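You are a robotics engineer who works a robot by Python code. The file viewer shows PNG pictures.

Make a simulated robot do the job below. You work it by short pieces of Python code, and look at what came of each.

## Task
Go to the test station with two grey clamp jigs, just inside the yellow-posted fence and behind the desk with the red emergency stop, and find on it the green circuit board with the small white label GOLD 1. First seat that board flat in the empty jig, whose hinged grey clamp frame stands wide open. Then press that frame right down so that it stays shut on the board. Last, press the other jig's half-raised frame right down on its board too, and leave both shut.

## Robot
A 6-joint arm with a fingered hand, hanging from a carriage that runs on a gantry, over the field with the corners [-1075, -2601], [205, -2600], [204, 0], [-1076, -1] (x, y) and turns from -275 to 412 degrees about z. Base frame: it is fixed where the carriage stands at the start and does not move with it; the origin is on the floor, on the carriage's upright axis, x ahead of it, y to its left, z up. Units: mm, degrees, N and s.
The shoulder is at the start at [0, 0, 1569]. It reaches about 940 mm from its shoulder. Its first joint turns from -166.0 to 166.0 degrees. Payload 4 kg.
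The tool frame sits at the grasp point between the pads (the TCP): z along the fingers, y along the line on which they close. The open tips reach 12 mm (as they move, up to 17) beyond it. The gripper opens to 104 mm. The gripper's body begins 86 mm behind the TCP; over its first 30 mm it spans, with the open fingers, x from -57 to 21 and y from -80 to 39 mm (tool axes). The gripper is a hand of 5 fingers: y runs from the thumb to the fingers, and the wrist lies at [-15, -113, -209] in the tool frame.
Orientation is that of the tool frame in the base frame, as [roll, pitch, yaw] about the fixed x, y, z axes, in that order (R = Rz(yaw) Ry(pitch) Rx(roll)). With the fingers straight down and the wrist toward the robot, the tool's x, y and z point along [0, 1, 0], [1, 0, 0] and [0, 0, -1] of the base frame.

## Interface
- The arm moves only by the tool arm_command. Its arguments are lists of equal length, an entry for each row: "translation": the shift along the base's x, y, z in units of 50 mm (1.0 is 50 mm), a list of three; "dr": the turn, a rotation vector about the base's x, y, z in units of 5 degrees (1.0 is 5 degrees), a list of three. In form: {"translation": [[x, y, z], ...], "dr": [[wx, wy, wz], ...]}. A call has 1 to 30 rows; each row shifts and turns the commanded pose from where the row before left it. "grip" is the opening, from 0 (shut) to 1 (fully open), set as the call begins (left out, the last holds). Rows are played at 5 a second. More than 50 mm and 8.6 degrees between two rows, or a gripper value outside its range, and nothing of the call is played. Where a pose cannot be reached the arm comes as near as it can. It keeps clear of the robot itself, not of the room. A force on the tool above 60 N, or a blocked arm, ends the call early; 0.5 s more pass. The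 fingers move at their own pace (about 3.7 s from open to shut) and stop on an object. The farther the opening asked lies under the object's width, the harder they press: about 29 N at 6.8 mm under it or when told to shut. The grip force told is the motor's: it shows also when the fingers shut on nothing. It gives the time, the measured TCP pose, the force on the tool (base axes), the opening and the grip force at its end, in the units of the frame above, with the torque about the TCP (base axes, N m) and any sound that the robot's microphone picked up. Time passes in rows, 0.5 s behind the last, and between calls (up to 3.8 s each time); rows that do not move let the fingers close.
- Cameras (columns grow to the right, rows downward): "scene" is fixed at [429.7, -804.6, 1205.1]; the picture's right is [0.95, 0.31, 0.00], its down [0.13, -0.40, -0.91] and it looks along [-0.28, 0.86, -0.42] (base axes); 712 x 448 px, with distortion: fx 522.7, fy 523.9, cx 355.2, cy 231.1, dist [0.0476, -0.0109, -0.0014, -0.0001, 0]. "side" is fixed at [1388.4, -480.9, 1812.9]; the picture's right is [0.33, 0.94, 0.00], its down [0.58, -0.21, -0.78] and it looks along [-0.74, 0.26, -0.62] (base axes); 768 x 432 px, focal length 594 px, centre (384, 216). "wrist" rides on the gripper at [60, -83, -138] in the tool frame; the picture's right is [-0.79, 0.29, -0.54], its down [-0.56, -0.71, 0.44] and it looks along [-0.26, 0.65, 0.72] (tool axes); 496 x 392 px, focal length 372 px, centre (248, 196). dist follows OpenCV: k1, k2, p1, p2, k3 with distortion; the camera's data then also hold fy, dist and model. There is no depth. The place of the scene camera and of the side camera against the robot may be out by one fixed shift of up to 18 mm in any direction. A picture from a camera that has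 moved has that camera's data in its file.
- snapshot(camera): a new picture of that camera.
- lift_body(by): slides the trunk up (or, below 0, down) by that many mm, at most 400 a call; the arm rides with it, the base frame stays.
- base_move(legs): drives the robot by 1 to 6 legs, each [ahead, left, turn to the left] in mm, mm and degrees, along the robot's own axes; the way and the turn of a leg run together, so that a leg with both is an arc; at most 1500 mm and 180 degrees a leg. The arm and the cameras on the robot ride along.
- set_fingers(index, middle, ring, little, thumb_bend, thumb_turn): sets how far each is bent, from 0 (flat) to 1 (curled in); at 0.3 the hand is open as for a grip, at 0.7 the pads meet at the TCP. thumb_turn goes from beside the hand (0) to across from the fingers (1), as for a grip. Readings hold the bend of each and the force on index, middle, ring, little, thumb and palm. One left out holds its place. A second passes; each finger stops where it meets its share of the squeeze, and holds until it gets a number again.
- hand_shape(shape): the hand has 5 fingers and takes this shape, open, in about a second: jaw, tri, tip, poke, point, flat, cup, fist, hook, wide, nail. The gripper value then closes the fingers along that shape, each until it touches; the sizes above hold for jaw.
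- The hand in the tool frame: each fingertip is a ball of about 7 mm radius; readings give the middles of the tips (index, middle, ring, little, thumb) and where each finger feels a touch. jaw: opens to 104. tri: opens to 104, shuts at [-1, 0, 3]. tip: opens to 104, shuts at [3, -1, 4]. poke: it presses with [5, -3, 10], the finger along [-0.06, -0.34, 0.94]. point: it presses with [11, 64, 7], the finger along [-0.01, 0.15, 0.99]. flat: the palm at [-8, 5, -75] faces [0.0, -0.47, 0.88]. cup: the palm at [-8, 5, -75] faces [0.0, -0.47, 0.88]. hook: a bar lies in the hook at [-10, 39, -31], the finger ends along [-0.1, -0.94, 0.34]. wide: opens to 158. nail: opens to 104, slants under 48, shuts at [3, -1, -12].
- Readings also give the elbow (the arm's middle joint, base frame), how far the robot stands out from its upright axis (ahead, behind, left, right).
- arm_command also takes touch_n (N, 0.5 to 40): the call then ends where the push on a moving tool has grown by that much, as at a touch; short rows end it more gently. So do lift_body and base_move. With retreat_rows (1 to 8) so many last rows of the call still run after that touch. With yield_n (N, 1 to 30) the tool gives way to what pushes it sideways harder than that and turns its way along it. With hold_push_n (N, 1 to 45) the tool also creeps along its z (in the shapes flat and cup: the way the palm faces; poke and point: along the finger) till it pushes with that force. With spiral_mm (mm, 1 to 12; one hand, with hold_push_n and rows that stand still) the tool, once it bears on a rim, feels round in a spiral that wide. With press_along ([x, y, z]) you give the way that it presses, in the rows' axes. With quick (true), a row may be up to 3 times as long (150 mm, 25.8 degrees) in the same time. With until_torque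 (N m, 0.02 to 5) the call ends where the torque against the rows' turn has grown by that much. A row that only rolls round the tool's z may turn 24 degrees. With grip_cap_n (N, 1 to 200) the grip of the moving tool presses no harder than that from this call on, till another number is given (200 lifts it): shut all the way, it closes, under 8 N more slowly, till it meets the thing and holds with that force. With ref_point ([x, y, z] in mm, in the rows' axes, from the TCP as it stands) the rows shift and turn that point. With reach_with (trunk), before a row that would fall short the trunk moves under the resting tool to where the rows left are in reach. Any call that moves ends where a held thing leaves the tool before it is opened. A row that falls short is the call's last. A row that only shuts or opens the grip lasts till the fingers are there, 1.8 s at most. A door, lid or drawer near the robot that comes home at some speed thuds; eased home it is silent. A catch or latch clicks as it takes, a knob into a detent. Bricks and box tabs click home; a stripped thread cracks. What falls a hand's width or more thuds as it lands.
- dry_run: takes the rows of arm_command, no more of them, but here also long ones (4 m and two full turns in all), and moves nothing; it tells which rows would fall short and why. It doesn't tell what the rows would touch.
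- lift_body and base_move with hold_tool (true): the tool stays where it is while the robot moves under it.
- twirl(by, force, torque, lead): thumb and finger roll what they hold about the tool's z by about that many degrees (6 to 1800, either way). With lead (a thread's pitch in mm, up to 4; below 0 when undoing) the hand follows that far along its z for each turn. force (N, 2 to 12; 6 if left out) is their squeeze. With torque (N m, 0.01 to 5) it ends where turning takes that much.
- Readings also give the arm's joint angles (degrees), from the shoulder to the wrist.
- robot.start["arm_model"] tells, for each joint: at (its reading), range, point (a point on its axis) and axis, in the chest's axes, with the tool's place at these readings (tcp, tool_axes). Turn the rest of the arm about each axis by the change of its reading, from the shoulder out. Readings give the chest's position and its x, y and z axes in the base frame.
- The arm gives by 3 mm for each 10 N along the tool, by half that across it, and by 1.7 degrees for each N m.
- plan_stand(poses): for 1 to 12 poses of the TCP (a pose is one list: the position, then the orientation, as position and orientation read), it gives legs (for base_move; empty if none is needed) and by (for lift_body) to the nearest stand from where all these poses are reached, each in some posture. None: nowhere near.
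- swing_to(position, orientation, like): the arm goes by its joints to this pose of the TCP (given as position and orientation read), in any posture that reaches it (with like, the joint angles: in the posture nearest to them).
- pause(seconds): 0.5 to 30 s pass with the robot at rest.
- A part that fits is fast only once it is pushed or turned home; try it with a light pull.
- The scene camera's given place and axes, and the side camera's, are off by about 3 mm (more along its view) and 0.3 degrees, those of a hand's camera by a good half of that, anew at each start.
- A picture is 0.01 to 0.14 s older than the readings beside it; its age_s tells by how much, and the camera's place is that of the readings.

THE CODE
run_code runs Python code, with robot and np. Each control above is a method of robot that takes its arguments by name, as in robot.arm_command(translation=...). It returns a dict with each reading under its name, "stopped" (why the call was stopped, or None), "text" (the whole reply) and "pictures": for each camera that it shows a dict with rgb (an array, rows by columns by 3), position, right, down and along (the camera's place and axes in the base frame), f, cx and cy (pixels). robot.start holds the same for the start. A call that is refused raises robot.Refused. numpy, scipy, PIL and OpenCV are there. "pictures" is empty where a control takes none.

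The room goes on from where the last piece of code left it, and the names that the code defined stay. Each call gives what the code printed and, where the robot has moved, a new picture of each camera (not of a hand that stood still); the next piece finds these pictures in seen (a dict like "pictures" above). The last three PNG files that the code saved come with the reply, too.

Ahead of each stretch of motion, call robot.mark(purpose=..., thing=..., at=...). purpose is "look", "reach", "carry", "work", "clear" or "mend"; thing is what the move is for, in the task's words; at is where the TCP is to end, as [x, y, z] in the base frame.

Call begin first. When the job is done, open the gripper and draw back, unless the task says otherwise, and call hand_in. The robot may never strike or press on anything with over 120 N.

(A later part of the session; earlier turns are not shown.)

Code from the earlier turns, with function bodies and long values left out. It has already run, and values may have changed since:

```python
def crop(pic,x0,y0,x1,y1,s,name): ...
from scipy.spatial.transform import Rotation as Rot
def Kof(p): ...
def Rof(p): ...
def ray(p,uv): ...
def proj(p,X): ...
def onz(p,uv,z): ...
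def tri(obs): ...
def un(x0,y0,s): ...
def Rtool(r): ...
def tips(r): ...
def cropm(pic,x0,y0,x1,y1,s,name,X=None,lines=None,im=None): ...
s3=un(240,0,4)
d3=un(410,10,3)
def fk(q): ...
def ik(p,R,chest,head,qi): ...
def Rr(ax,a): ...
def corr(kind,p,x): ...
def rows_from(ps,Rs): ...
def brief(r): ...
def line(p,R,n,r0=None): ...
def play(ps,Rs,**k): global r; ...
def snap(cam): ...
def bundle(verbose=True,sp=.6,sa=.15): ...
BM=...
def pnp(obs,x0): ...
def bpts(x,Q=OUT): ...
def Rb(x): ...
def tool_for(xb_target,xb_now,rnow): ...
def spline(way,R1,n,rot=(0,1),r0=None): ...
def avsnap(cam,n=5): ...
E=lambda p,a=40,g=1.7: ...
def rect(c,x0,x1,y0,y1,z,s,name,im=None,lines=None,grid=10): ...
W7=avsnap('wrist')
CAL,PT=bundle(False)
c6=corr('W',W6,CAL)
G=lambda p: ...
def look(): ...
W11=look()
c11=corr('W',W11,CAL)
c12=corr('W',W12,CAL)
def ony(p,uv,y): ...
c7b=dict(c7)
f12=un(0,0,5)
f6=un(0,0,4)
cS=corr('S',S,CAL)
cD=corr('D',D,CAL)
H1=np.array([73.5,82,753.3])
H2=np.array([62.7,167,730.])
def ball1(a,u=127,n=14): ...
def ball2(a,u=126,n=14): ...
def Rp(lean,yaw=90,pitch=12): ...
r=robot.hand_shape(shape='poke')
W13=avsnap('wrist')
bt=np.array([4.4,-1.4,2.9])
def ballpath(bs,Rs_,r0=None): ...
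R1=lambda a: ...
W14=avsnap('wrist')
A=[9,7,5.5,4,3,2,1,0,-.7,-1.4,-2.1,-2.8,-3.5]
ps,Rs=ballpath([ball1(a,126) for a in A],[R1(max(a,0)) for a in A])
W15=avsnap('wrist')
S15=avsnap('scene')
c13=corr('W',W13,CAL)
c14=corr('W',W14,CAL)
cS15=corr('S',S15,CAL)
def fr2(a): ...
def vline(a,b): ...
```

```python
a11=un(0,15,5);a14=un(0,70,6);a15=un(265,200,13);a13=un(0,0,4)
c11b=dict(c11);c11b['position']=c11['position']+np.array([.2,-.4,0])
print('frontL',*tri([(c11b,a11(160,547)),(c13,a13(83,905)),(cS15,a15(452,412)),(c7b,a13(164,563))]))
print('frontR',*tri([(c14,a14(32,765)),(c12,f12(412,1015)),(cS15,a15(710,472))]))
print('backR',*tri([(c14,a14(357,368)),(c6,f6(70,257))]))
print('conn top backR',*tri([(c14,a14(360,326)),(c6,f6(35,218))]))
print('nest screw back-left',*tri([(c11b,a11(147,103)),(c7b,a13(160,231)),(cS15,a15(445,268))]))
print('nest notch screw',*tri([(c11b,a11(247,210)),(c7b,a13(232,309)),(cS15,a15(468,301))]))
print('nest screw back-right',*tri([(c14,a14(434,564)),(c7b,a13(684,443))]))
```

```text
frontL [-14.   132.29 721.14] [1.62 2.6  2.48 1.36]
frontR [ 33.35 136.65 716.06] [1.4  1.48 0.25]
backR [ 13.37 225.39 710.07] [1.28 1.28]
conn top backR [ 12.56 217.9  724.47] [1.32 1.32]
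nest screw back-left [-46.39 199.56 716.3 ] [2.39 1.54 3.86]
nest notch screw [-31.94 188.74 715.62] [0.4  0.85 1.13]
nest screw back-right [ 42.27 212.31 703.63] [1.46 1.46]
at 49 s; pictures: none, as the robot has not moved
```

```python
R2=lambda a:Rp(3+7*max(a,0)/60,95)
robot.mark(purpose='reach',thing="other jig's half-raised frame",at=(ball2(59)-R2(59)@bt).round().tolist())
# the commanded pose lies about 4 mm under the pressed one
r0=dict(r);r0['position']=(ball1(-3.5,126)-R1(0)@bt).tolist();r0['orientation']=Rot.from_matrix(R1(0)).as_euler('xyz',degrees=True).tolist()
print(r0['position'],r['position'])
fake=dict(r0);fake['position']=ball1(-3.5,126).tolist()
bs,Rs=spline([(197,83,785),(130,118,832),(45,160,850),ball2(59)],R2(59),12,rot=(.1,1),r0=fake)
ps,Rs=ballpath(bs[1:],Rs[1:],r0)
tr,dr=rows_from(ps,Rs);d=robot.dry_run(translation=tr,dr=dr)['text'];print(d)
assert 'every row is in reach' in d
play(ps,Rs);print(tips(r)[0],ball2(59));print(r['text'][-120:])
r16=r;W16=avsnap('wrist');S16=avsnap('scene')
cropm(S16,315,195,415,275,11,'b.png')
cropm(corr('W',W16,CAL),100,150,400,392,4,'a.png',im=G(W16),lines=[fr2(55)])
```

```text
[204.49023462974182, 82.91955361475618, 762.709475605787] [203.6, 86.1, 767.8]
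every row is in reach
fingertips at the last pose, as now bent (base frame): [[10.0, 166.0, 845.0], [34.0, 156.0, 889.0], [51.0, 151.0, 893.0], [68.0, 149.0, 897.0], [17.0, 156.0, 886.0]]
stopped None | t 51.5 pos [14.6, 169.2, 846.4] ori [166.8, -9.7, -175.2] F [0.3, -0.4, 0.0] w 0.0 gf 0.0 ff [0.0, 0.0, 0.0, 0.0, 0.1, 0.0]
[  8.79 168.89 844.41] [  9.81 167.   845.21]
.0, 474.0, 94.0]
chest position: [110.8, -268.0, 1501.8]
chest axes: [[1.0, 0.0, 0.0], [0.0, 1.0, 0.0], [0.0, 0.0, 1.0]]
at 52 s; pictures: scene, wrist, side, b.png, a.png
```

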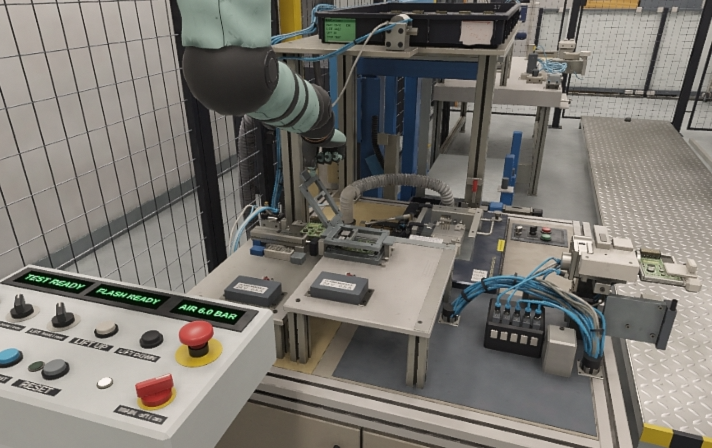

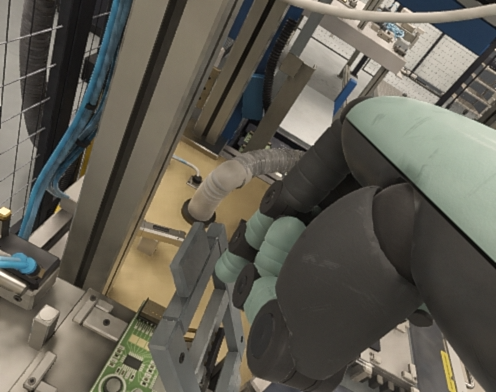

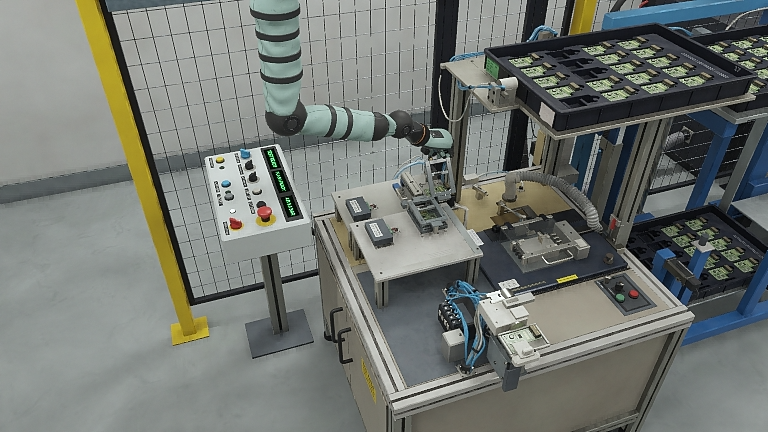

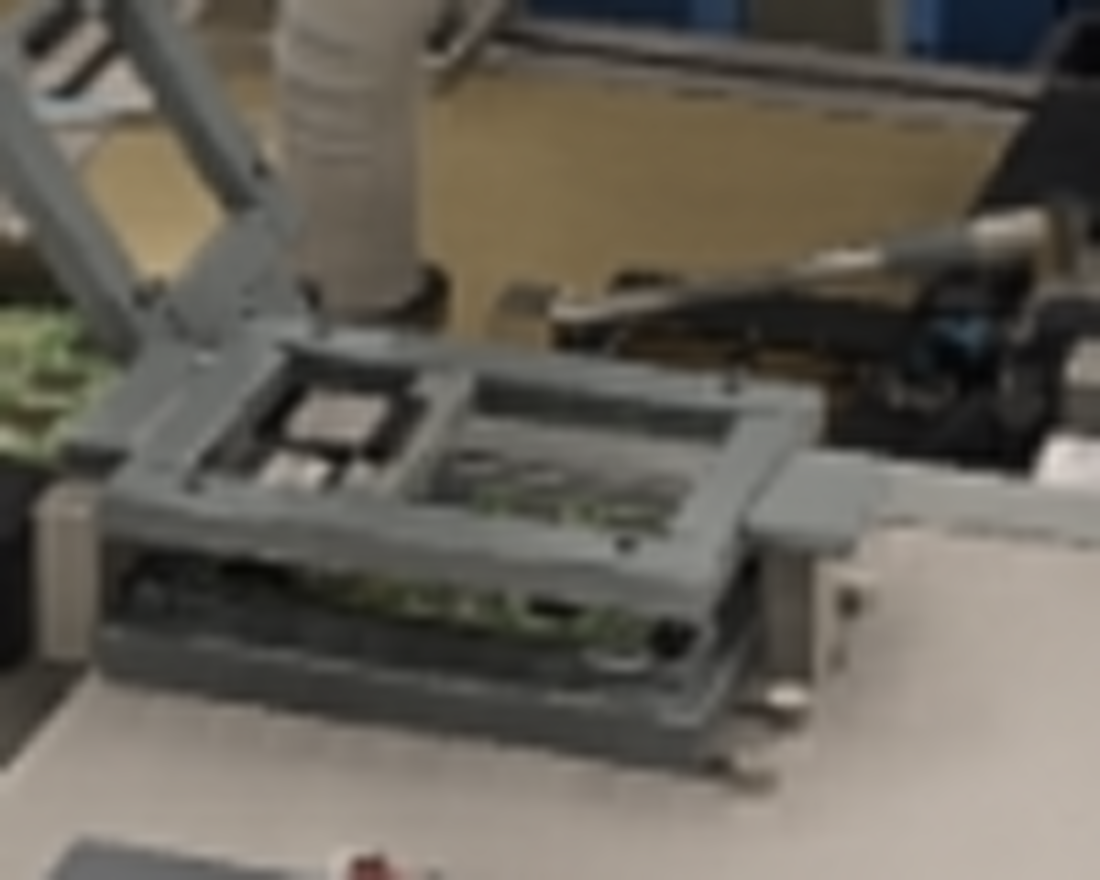

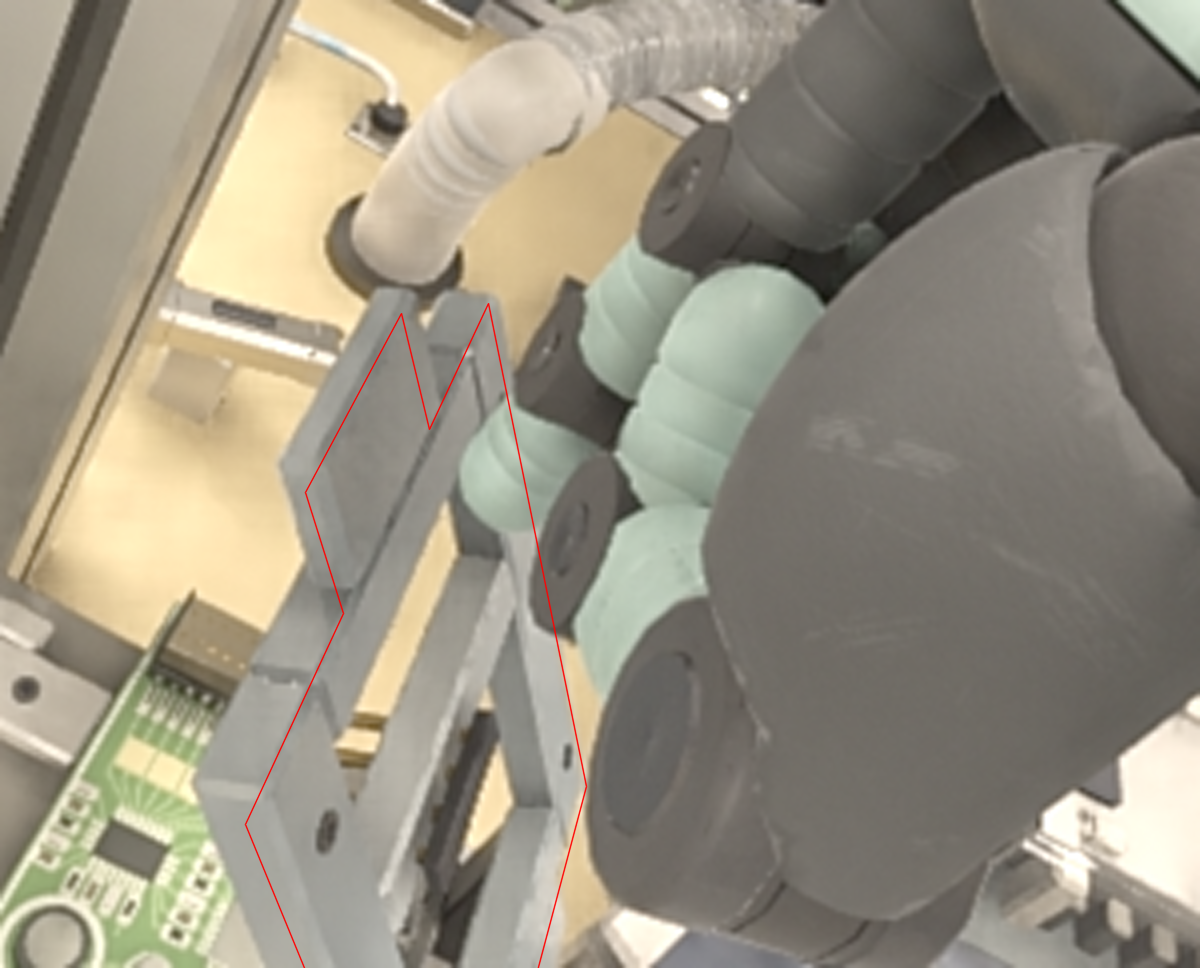

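```python
b13=un(95,255,6);b16=un(100,150,4);c16=corr('W',W16,CAL)
x13=pnp([(c13,k,b13(*uv),1) for k,uv in {'backL':(148,591),'tabR':(554,270),'notch':(524,388),'frontL':(795,755),'labBR':(279,321),'labFR':(368,346),'labBL':(201,553),'labFL':(297,582)}.items()],[95,55,737,0,0,90])
def onboard(c,uv,x,h):
    o,v=ray(c,uv);R=Rb(x);o=R.T@(o-x[:3]);v=R.T@v;return tuple(o+v*(h-o[2])/v[2])
for k,uv,h in [('padBL',(385,606),0),('padFL',(432,619),0),('padBR',(436,414),0),('icBL',(503,596),1.5),('icFL',(553,610),1.5),('icBR',(530,508),1.5),('icFR',(576,521),1.5),('cap',(677,625),4.5),('c2',(778,520),4)]:
    BM[k]=onboard(c13,b13(*uv),x13,h);print(k,np.round(BM[k],1))
BM['conBL']=(2.9,-4,10.8);BM['conFL']=(2.9,-16.5,10.8)
xa=pnp([(c16,k,b16(*uv),1) for k,uv in {'padBL':(131,735),'padFL':(113,766),'icBL':(111,819),'icFL':(92,850),'icBR':(169,848),'icFR':(151,881),'cap':(50,940),'backL':(193,593),'conBL':(195,597),'conFL':(165,643)}.items()],[-15,215,716,0,0,0]);print(bpts(xa))
xb_=pnp([(c11b,k,a11(*uv),1) for k,uv in {'frontL':(160,546),'padFL':(392,297),'icBL':(393,343),'icFL':(368,373),'cap':(327,449),'c2':(423,565)}.items()],[-15,215,716,0,0,0]);print(bpts(xb_))
for k,a,b in [('padFL',(113,766),(392,297)),('cap',(50,940),(327,449)),('notch screw',(26,689),(247,210))]: print(k,*tri([(c16,b16(*a)),(c11b,a11(*b))]))
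cropm(c16,0,250,200,392,6,'a.png',im=G(W16))
```

```text
pose [ 92.02  54.34 741.15   0.02  -0.26  89.84] res [-0.31  0.38  0.2   0.04  0.03 -0.05 -0.08 -0.07  0.6   0.07 -0.35 -0.24  0.53  0.46 -0.59 -0.6 ]
padBL [  5.4 -28.3   0. ]
padFL [  5.3 -34.3   0. ]
padBR [ 29.2 -27.8   0. ]
icBL [  9.6 -42.    1.5]
icFL [  9.5 -48.6   1.5]
icBR [ 20.6 -42.6   1.5]
icFR [ 20.5 -48.8   1.5]
cap [ 10.8 -64.    4.5]
c2 [ 26.5 -74.6   4. ]
pose [-16.73 221.43 715.61   8.36  -4.88  -2.2 ] res [ 0.71  0.23  0.46  0.07  0.71 -1.   -0.05  0.27  0.02 -0.22 -0.38  0.2  -0.65  0.04 -1.3   0.36  0.88 -1.38 -0.39  1.43]
[[-16.73 221.43 715.61]
 [ 19.11 220.05 718.67]
 [ 18.14 182.47 713.17]
 [ 34.07 181.86 714.53]
 [ 32.9  136.36 707.86]
 [-18.88 138.34 703.43]
 [-16.73 221.43 715.61]]
pose [-19.33 223.91 712.22   3.25   3.93  -0.43] res [-0.06  0.19 -0.98  0.03  0.48 -0.24  0.78  0.4   0.22 -0.49 -0.45  0.09]
[[-19.33 223.91 712.22]
 [ 16.59 223.64 709.75]
 [ 16.16 185.7  707.6 ]
 [ 32.12 185.58 706.5 ]
 [ 31.6  139.66 703.9 ]
 [-20.28 140.05 707.47]
 [-19.33 223.91 712.22]]
padFL [-12.49 185.99 713.64] [0.21 0.21]
cap [ -7.6  155.66 716.18] [0.31 0.31]
notch screw [-32.47 190.52 714.32] [0.01 0.01]
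at 52 s; pictures: a.png
```

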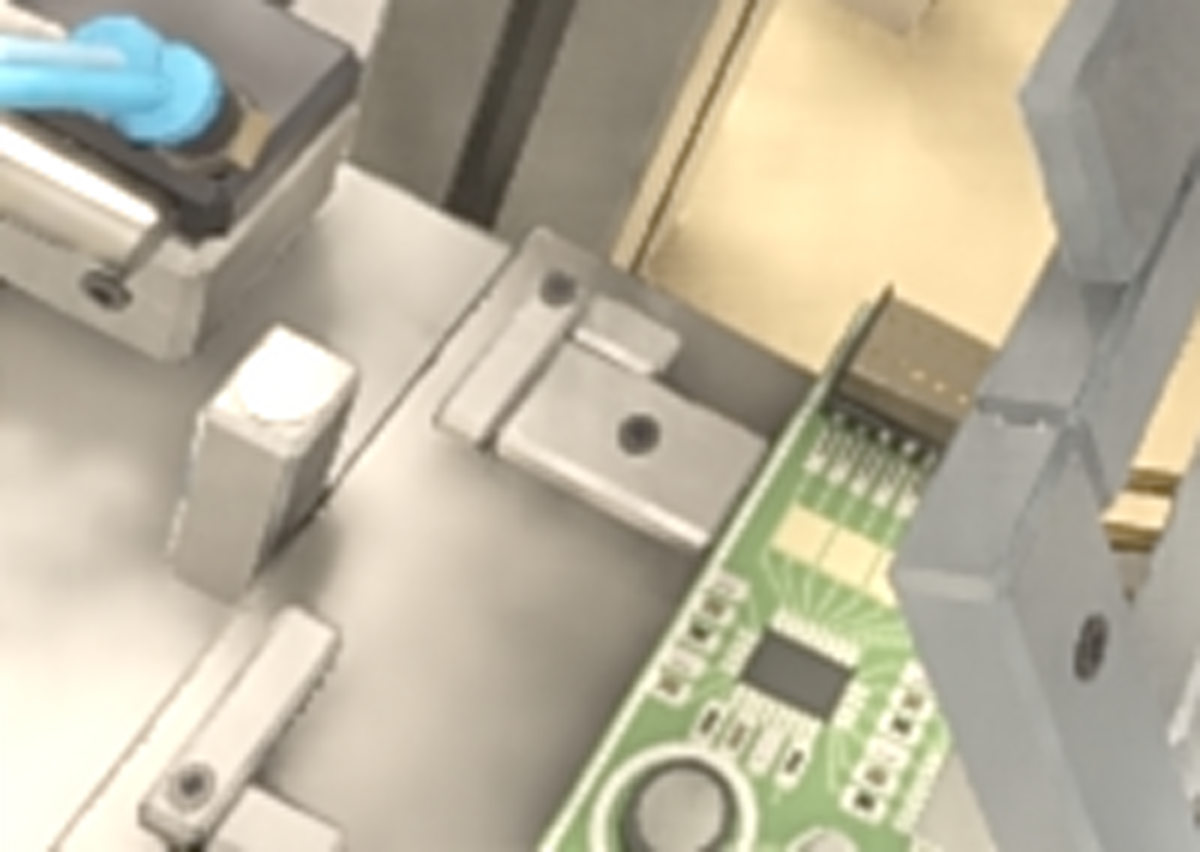

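```python
robot.mark(purpose='work',thing="other jig's half-raised frame",at=(ball2(0,127)-R2(0)@bt).round().tolist())
def cmd(b,R_):
    d=dict(r);d['position']=(b-R_@bt).tolist();d['orientation']=Rot.from_matrix(R_).as_euler('xyz',degrees=True).tolist();return d
A=[56,53,48,42,35,28,21,15,11]
ps,Rs=ballpath([ball2(a,127) for a in A],[R2(a) for a in A],cmd(ball2(59),R2(59)))
A2=[9,7,5.5,4,3,2,1,0,-.7,-1.4,-2.1,-2.8,-3.5,-4.1]
ps2,Rs2=ballpath([ball2(a,127) for a in A2],[R2(a) for a in A2],cmd(ball2(11,127),R2(11)))
tr,dr=rows_from(ps+ps2[1:],Rs+Rs2[1:]);d=robot.dry_run(translation=tr,dr=dr)['text'];print(d)
assert 'every row is in reach' in d
play(ps,Rs);print(tips(r)[0],r.get('touch'))
assert r['stopped'] is None and np.linalg.norm(r['contact_force'])<10
play(ps2,Rs2,touch_n=16);print(tips(r)[0]);print(r['text'])
r17=r;W17=avsnap('wrist');S17=avsnap('scene')
cropm(S17,255,185,365,265,10,'b.png')
cropm(avsnap('side'),385,140,475,240,9,'a.png')
```

```text
every row is in reach
fingertips at the last pose, as now bent (base frame): [[-65.0, 168.0, 734.0], [-47.0, 156.0, 781.0], [-30.0, 151.0, 787.0], [-13.0, 149.0, 792.0], [-63.0, 156.0, 776.0]]
stopped None | t 53.8 pos [-55.9, 168.6, 769.7] ori [167.5, -4.4, -174.9] F [-0.5, -0.1, -0.3] w 0.0 gf 0.0 ff [0.1, 0.0, 0.1, 0.0, 0.0, 0.0]
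[-61.5  168.24 767.18] None
stopped stopped in row 14: the force on the tool changed by as much as was asked; the commanded pose now lies on the row's line, as far along as the tool got | t 57.4 pos [-62.0, 171.6, 742.7] ori [167.0, -3.6, -174.9] F [-0.4, -0.1, 0.7] w 0.0 gf 0.1 ff [1.1, 0.1, 0.0, 0.0, 0.0, 0.0]
[-67.19 171.9  740.63]
t: 57.4
position: [-62.0, 171.6, 742.7]
orientation: [167.0, -3.6, -174.9]
contact_force: [-0.4, -0.1, 0.7]
wrist_torque: [-0.03, 0.01, -0.04]
grip_width: 0.0
grip_force: 0.1
shape: poke
bend: [0.71, 0.93, 0.95, 0.96, 1.0, 1.0]
finger forces: [1.1, 0.1, 0.0, 0.0, 0.0, 0.0]
fingertips: [[5.0, 0.2, 2.5], [-9.7, -3.7, -47.2], [-25.9, -7.5, -55.1], [-42.5, -9.9, -62.2], [6.2, -3.3, -41.6]]
touch: [[3.1, 3.7, 9.4], -, -, -, -]
joint angles: [-119.0, 4.2, 0.0, 52.4, 16.1, -8.1, 16.1]
elbow: [77.9, -209.6, 1127.2]
joints allow a turn about the tool's z of: [50.0, -70.0]
trunk travel left (down, up): [-451.0, 147.0]
robot x, y, heading: [109.3, -262.7, 0.2]
stands out: [261.0, 231.0, 476.0, 96.0]
chest position: [110.7, -267.9, 1501.7]
chest axes: [[1.0, 0.0001, 0.0], [-0.0001, 1.0, 0.0], [0.0, 0.0, 1.0]]
heard: click
stopped in row 14: the force on the tool changed by as much as was asked; the commanded pose now lies on the row's line, as far along as the tool got
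at 57 s; pictures: scene, wrist, side, b.png, a.png
```

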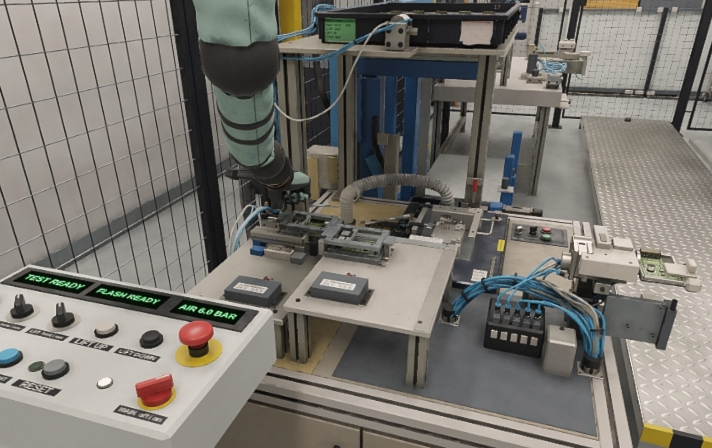

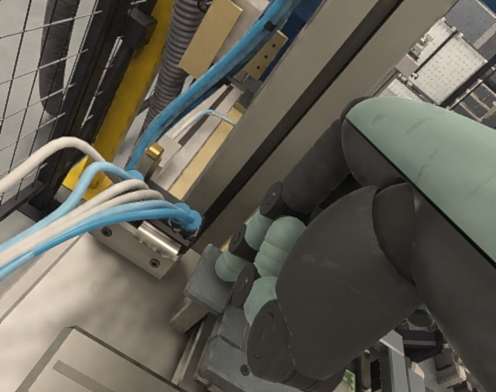

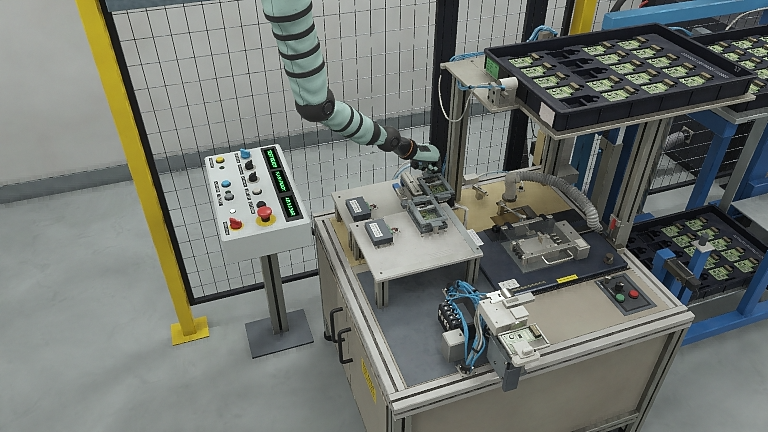

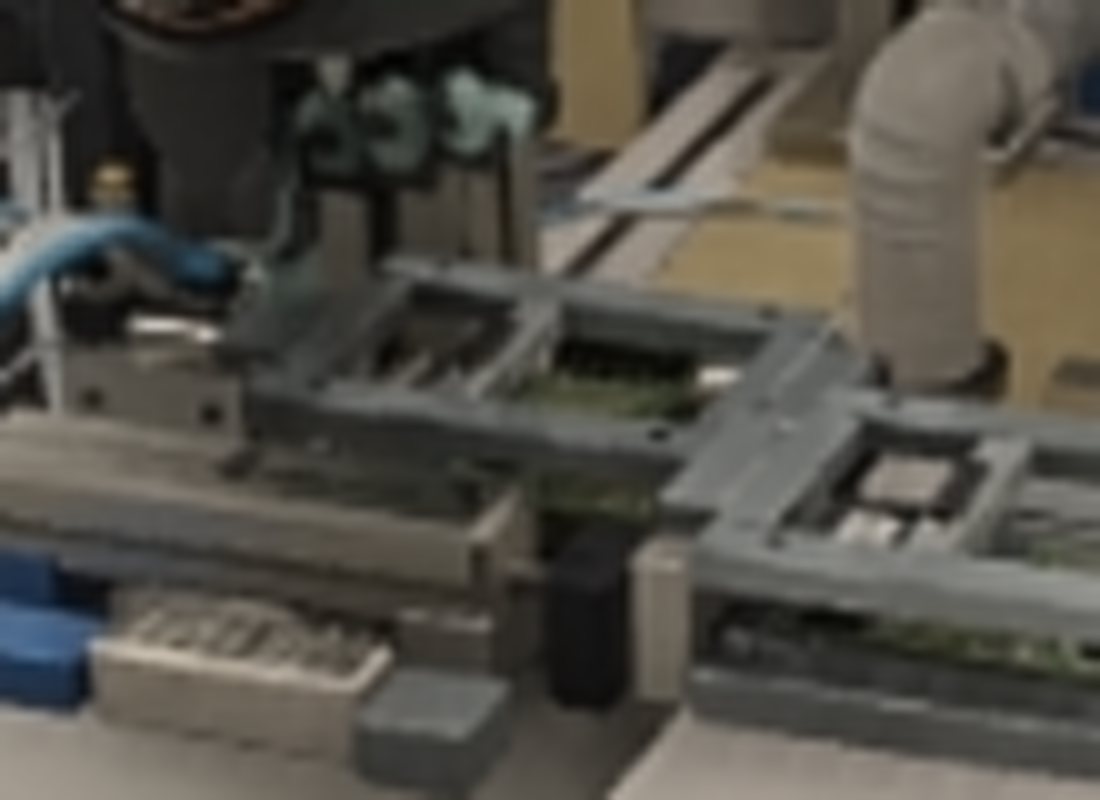

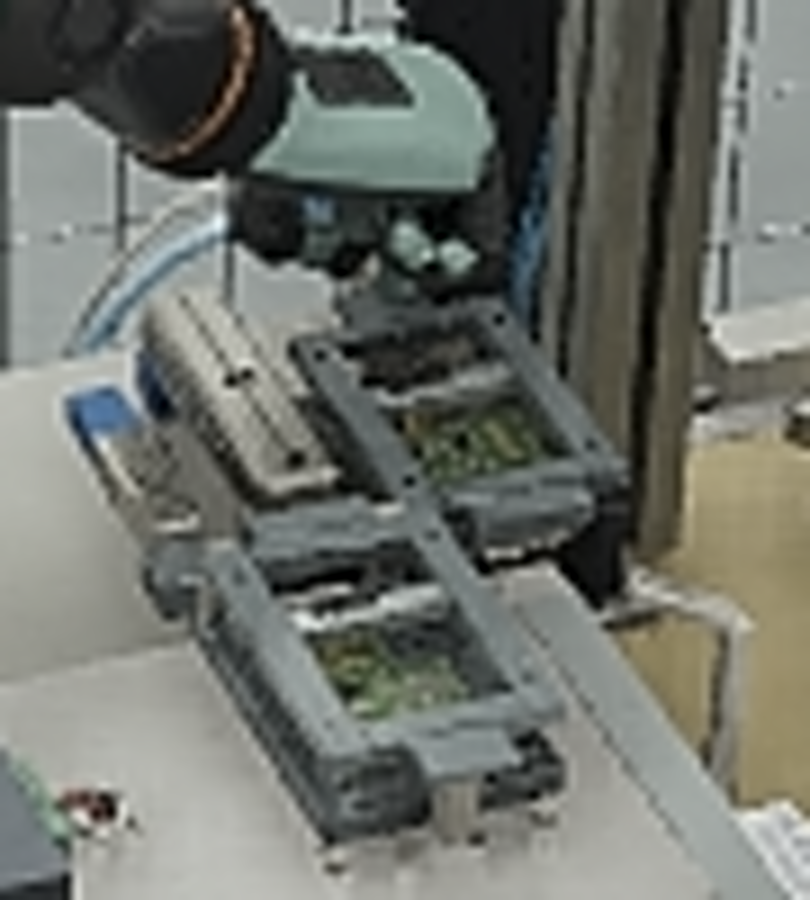

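```python
p0=np.array(r['position']);pe=np.array([10,50,880.])
robot.mark(purpose='clear',thing='both shut clamp frames',at=pe.tolist())
ps,Rs=spline([p0+[2,-6,30],pe],Rtool(r),9)
play(ps,Rs)
r=robot.hand_shape(shape='jaw');brief(r)
r=robot.pause(seconds=2);print(r['text'][-150:])
S18=avsnap('scene');W18=avsnap('wrist')
def fr1(a):
    a=np.radians(a);U=np.array([np.cos(a),0,np.sin(a)]);N=np.array([-np.sin(a),0,np.cos(a)])
    return np.array([H1+u*U+6.3*N+[0,y,0] for u,y in [(9,-41),(118.5,-41),(118.5,-15),(137,-15),(137,15),(118.5,15),(118.5,41),(9,41),(9,-41)]])
cropm(corr('S',S18,CAL),260,190,410,280,8,'a.png',lines=[fr1(0),fr2(0)])
cropm(S18,255,185,365,265,10,'b.png')
cropm(avsnap('side'),385,140,475,240,9,'c.png')
```

```text
stopped None | t 59.6 pos [11.5, 48.9, 881.3] ori [166.9, -3.6, -174.9] F [-0.1, 0.4, -0.9] w 0.0 gf 0.0 ff [0.0, 0.0, 0.0, 0.1, 0.0, 0.0]
stopped None | t 60.5 pos [11.3, 49.3, 881.2] ori [167.0, -3.6, -174.9] F [0.0, 0.4, 1.1] w 95.7 gf 0.0 ff [0.0, 0.1, 0.0, 0.0, 0.0, 0.0]
 0.2]
stands out: [261.0, 158.0, 390.0, 196.0]
chest position: [110.8, -268.0, 1501.8]
chest axes: [[1.0, 0.0, 0.0], [0.0, 1.0, 0.0], [0.0, 0.0, 1.0]]
at 63 s; pictures: scene, wrist, side, a.png, b.png, c.png
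```

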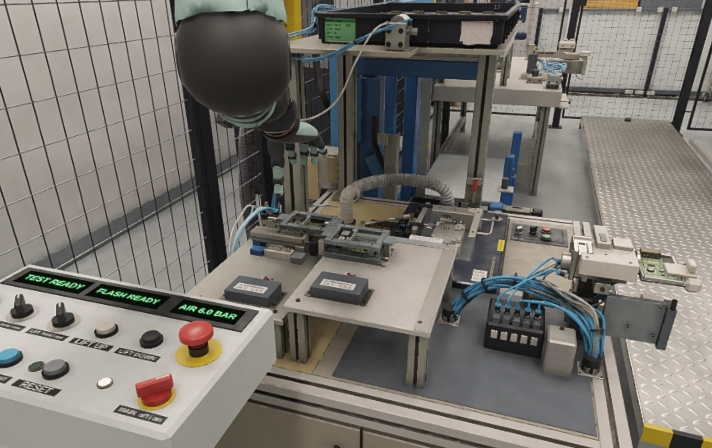

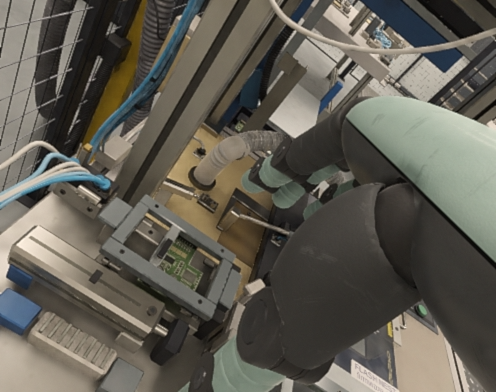

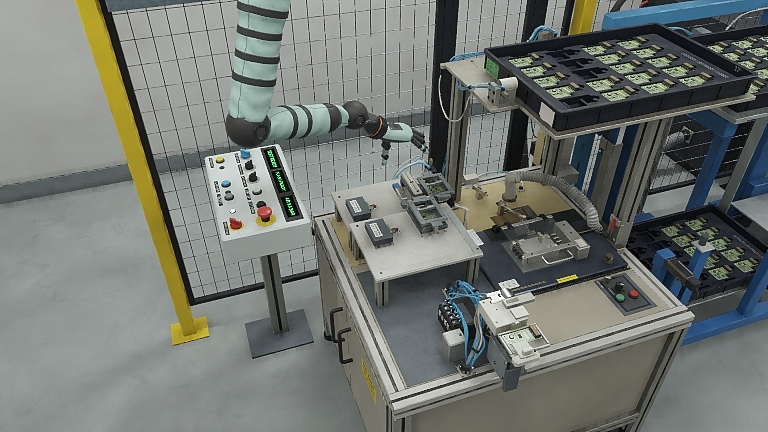

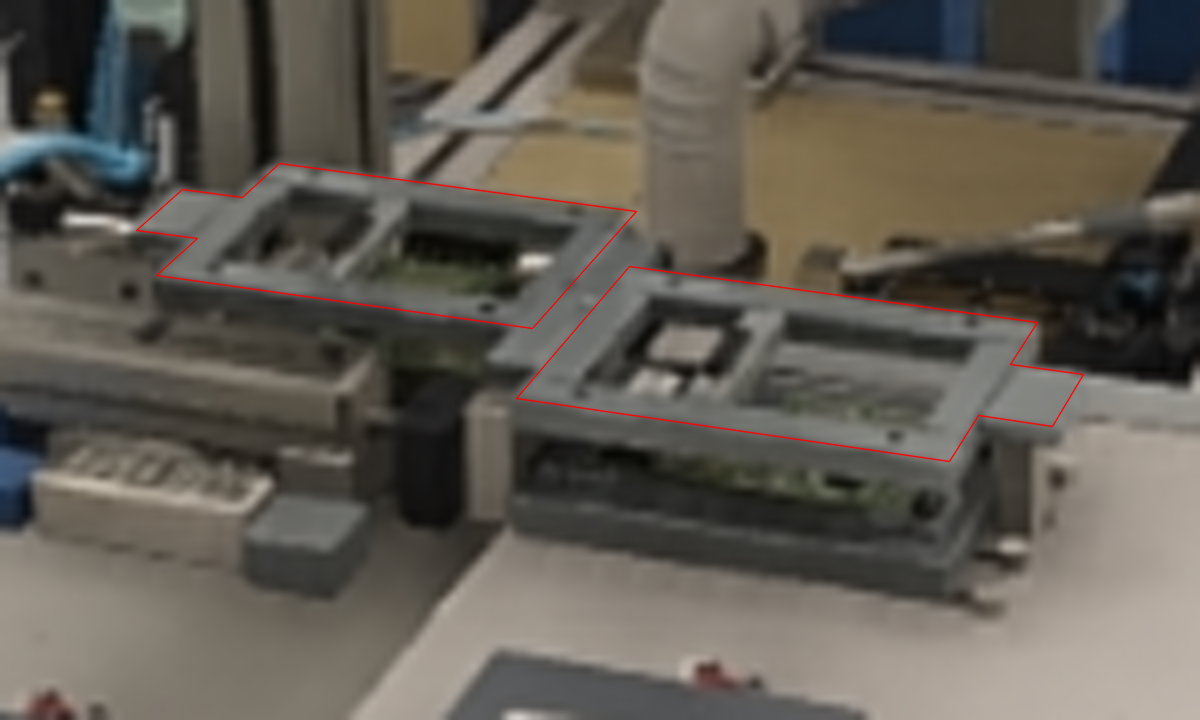

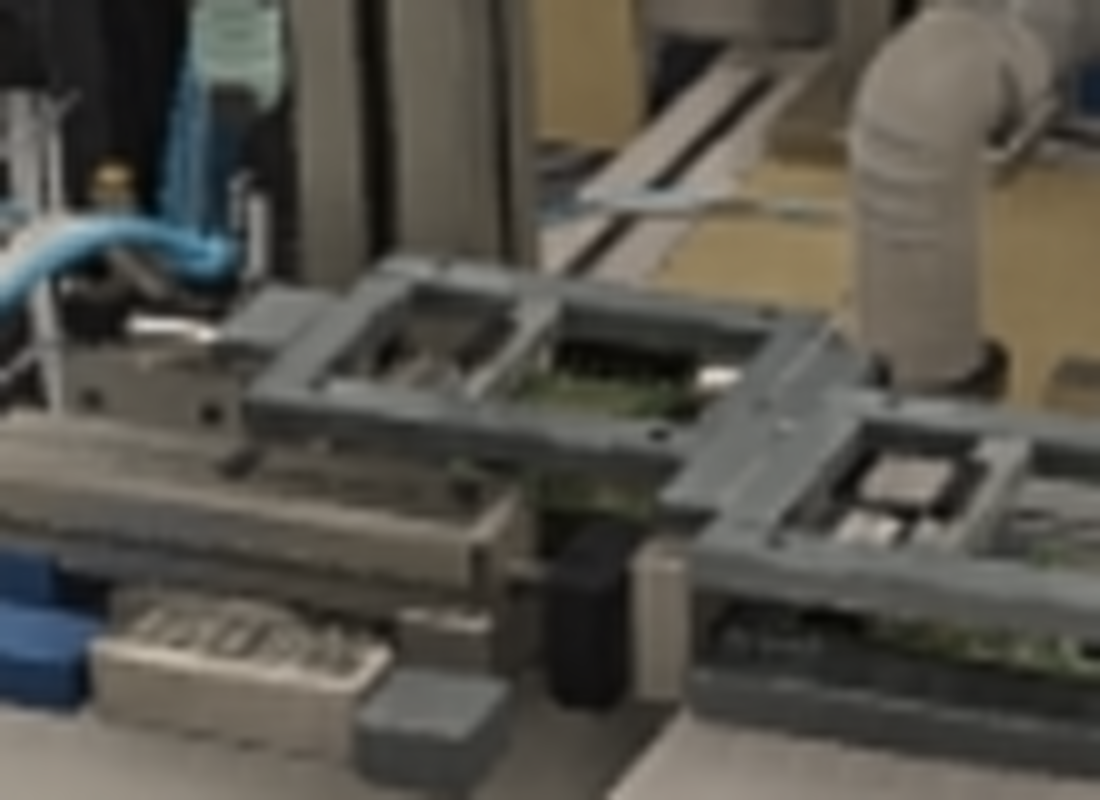

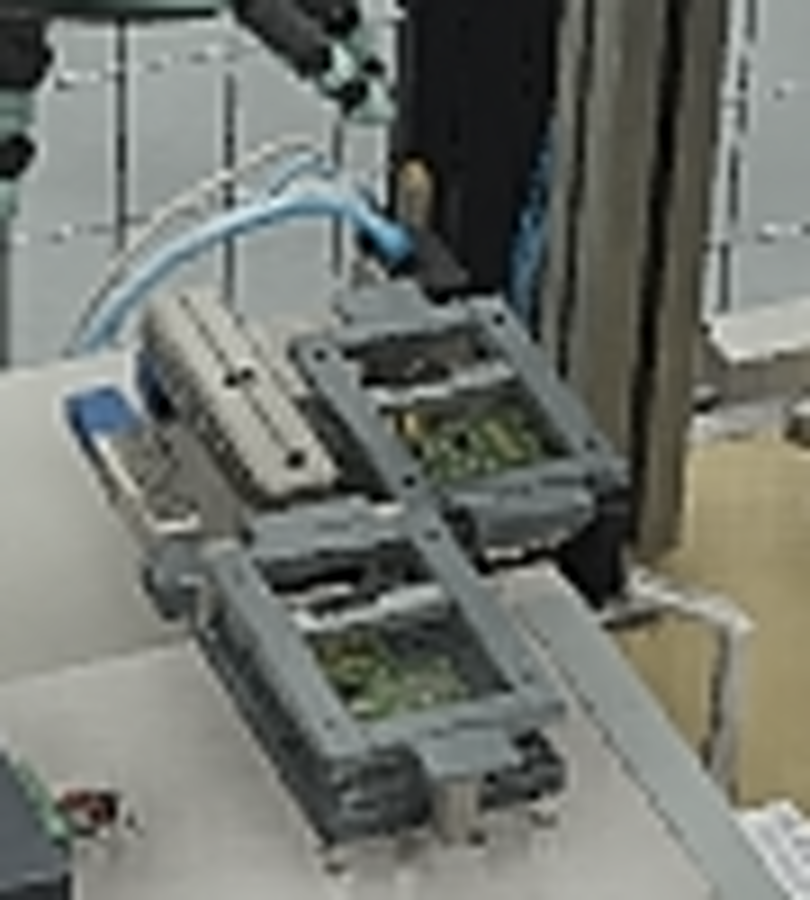

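Request:
hand_in()

```text
Handed in.
```

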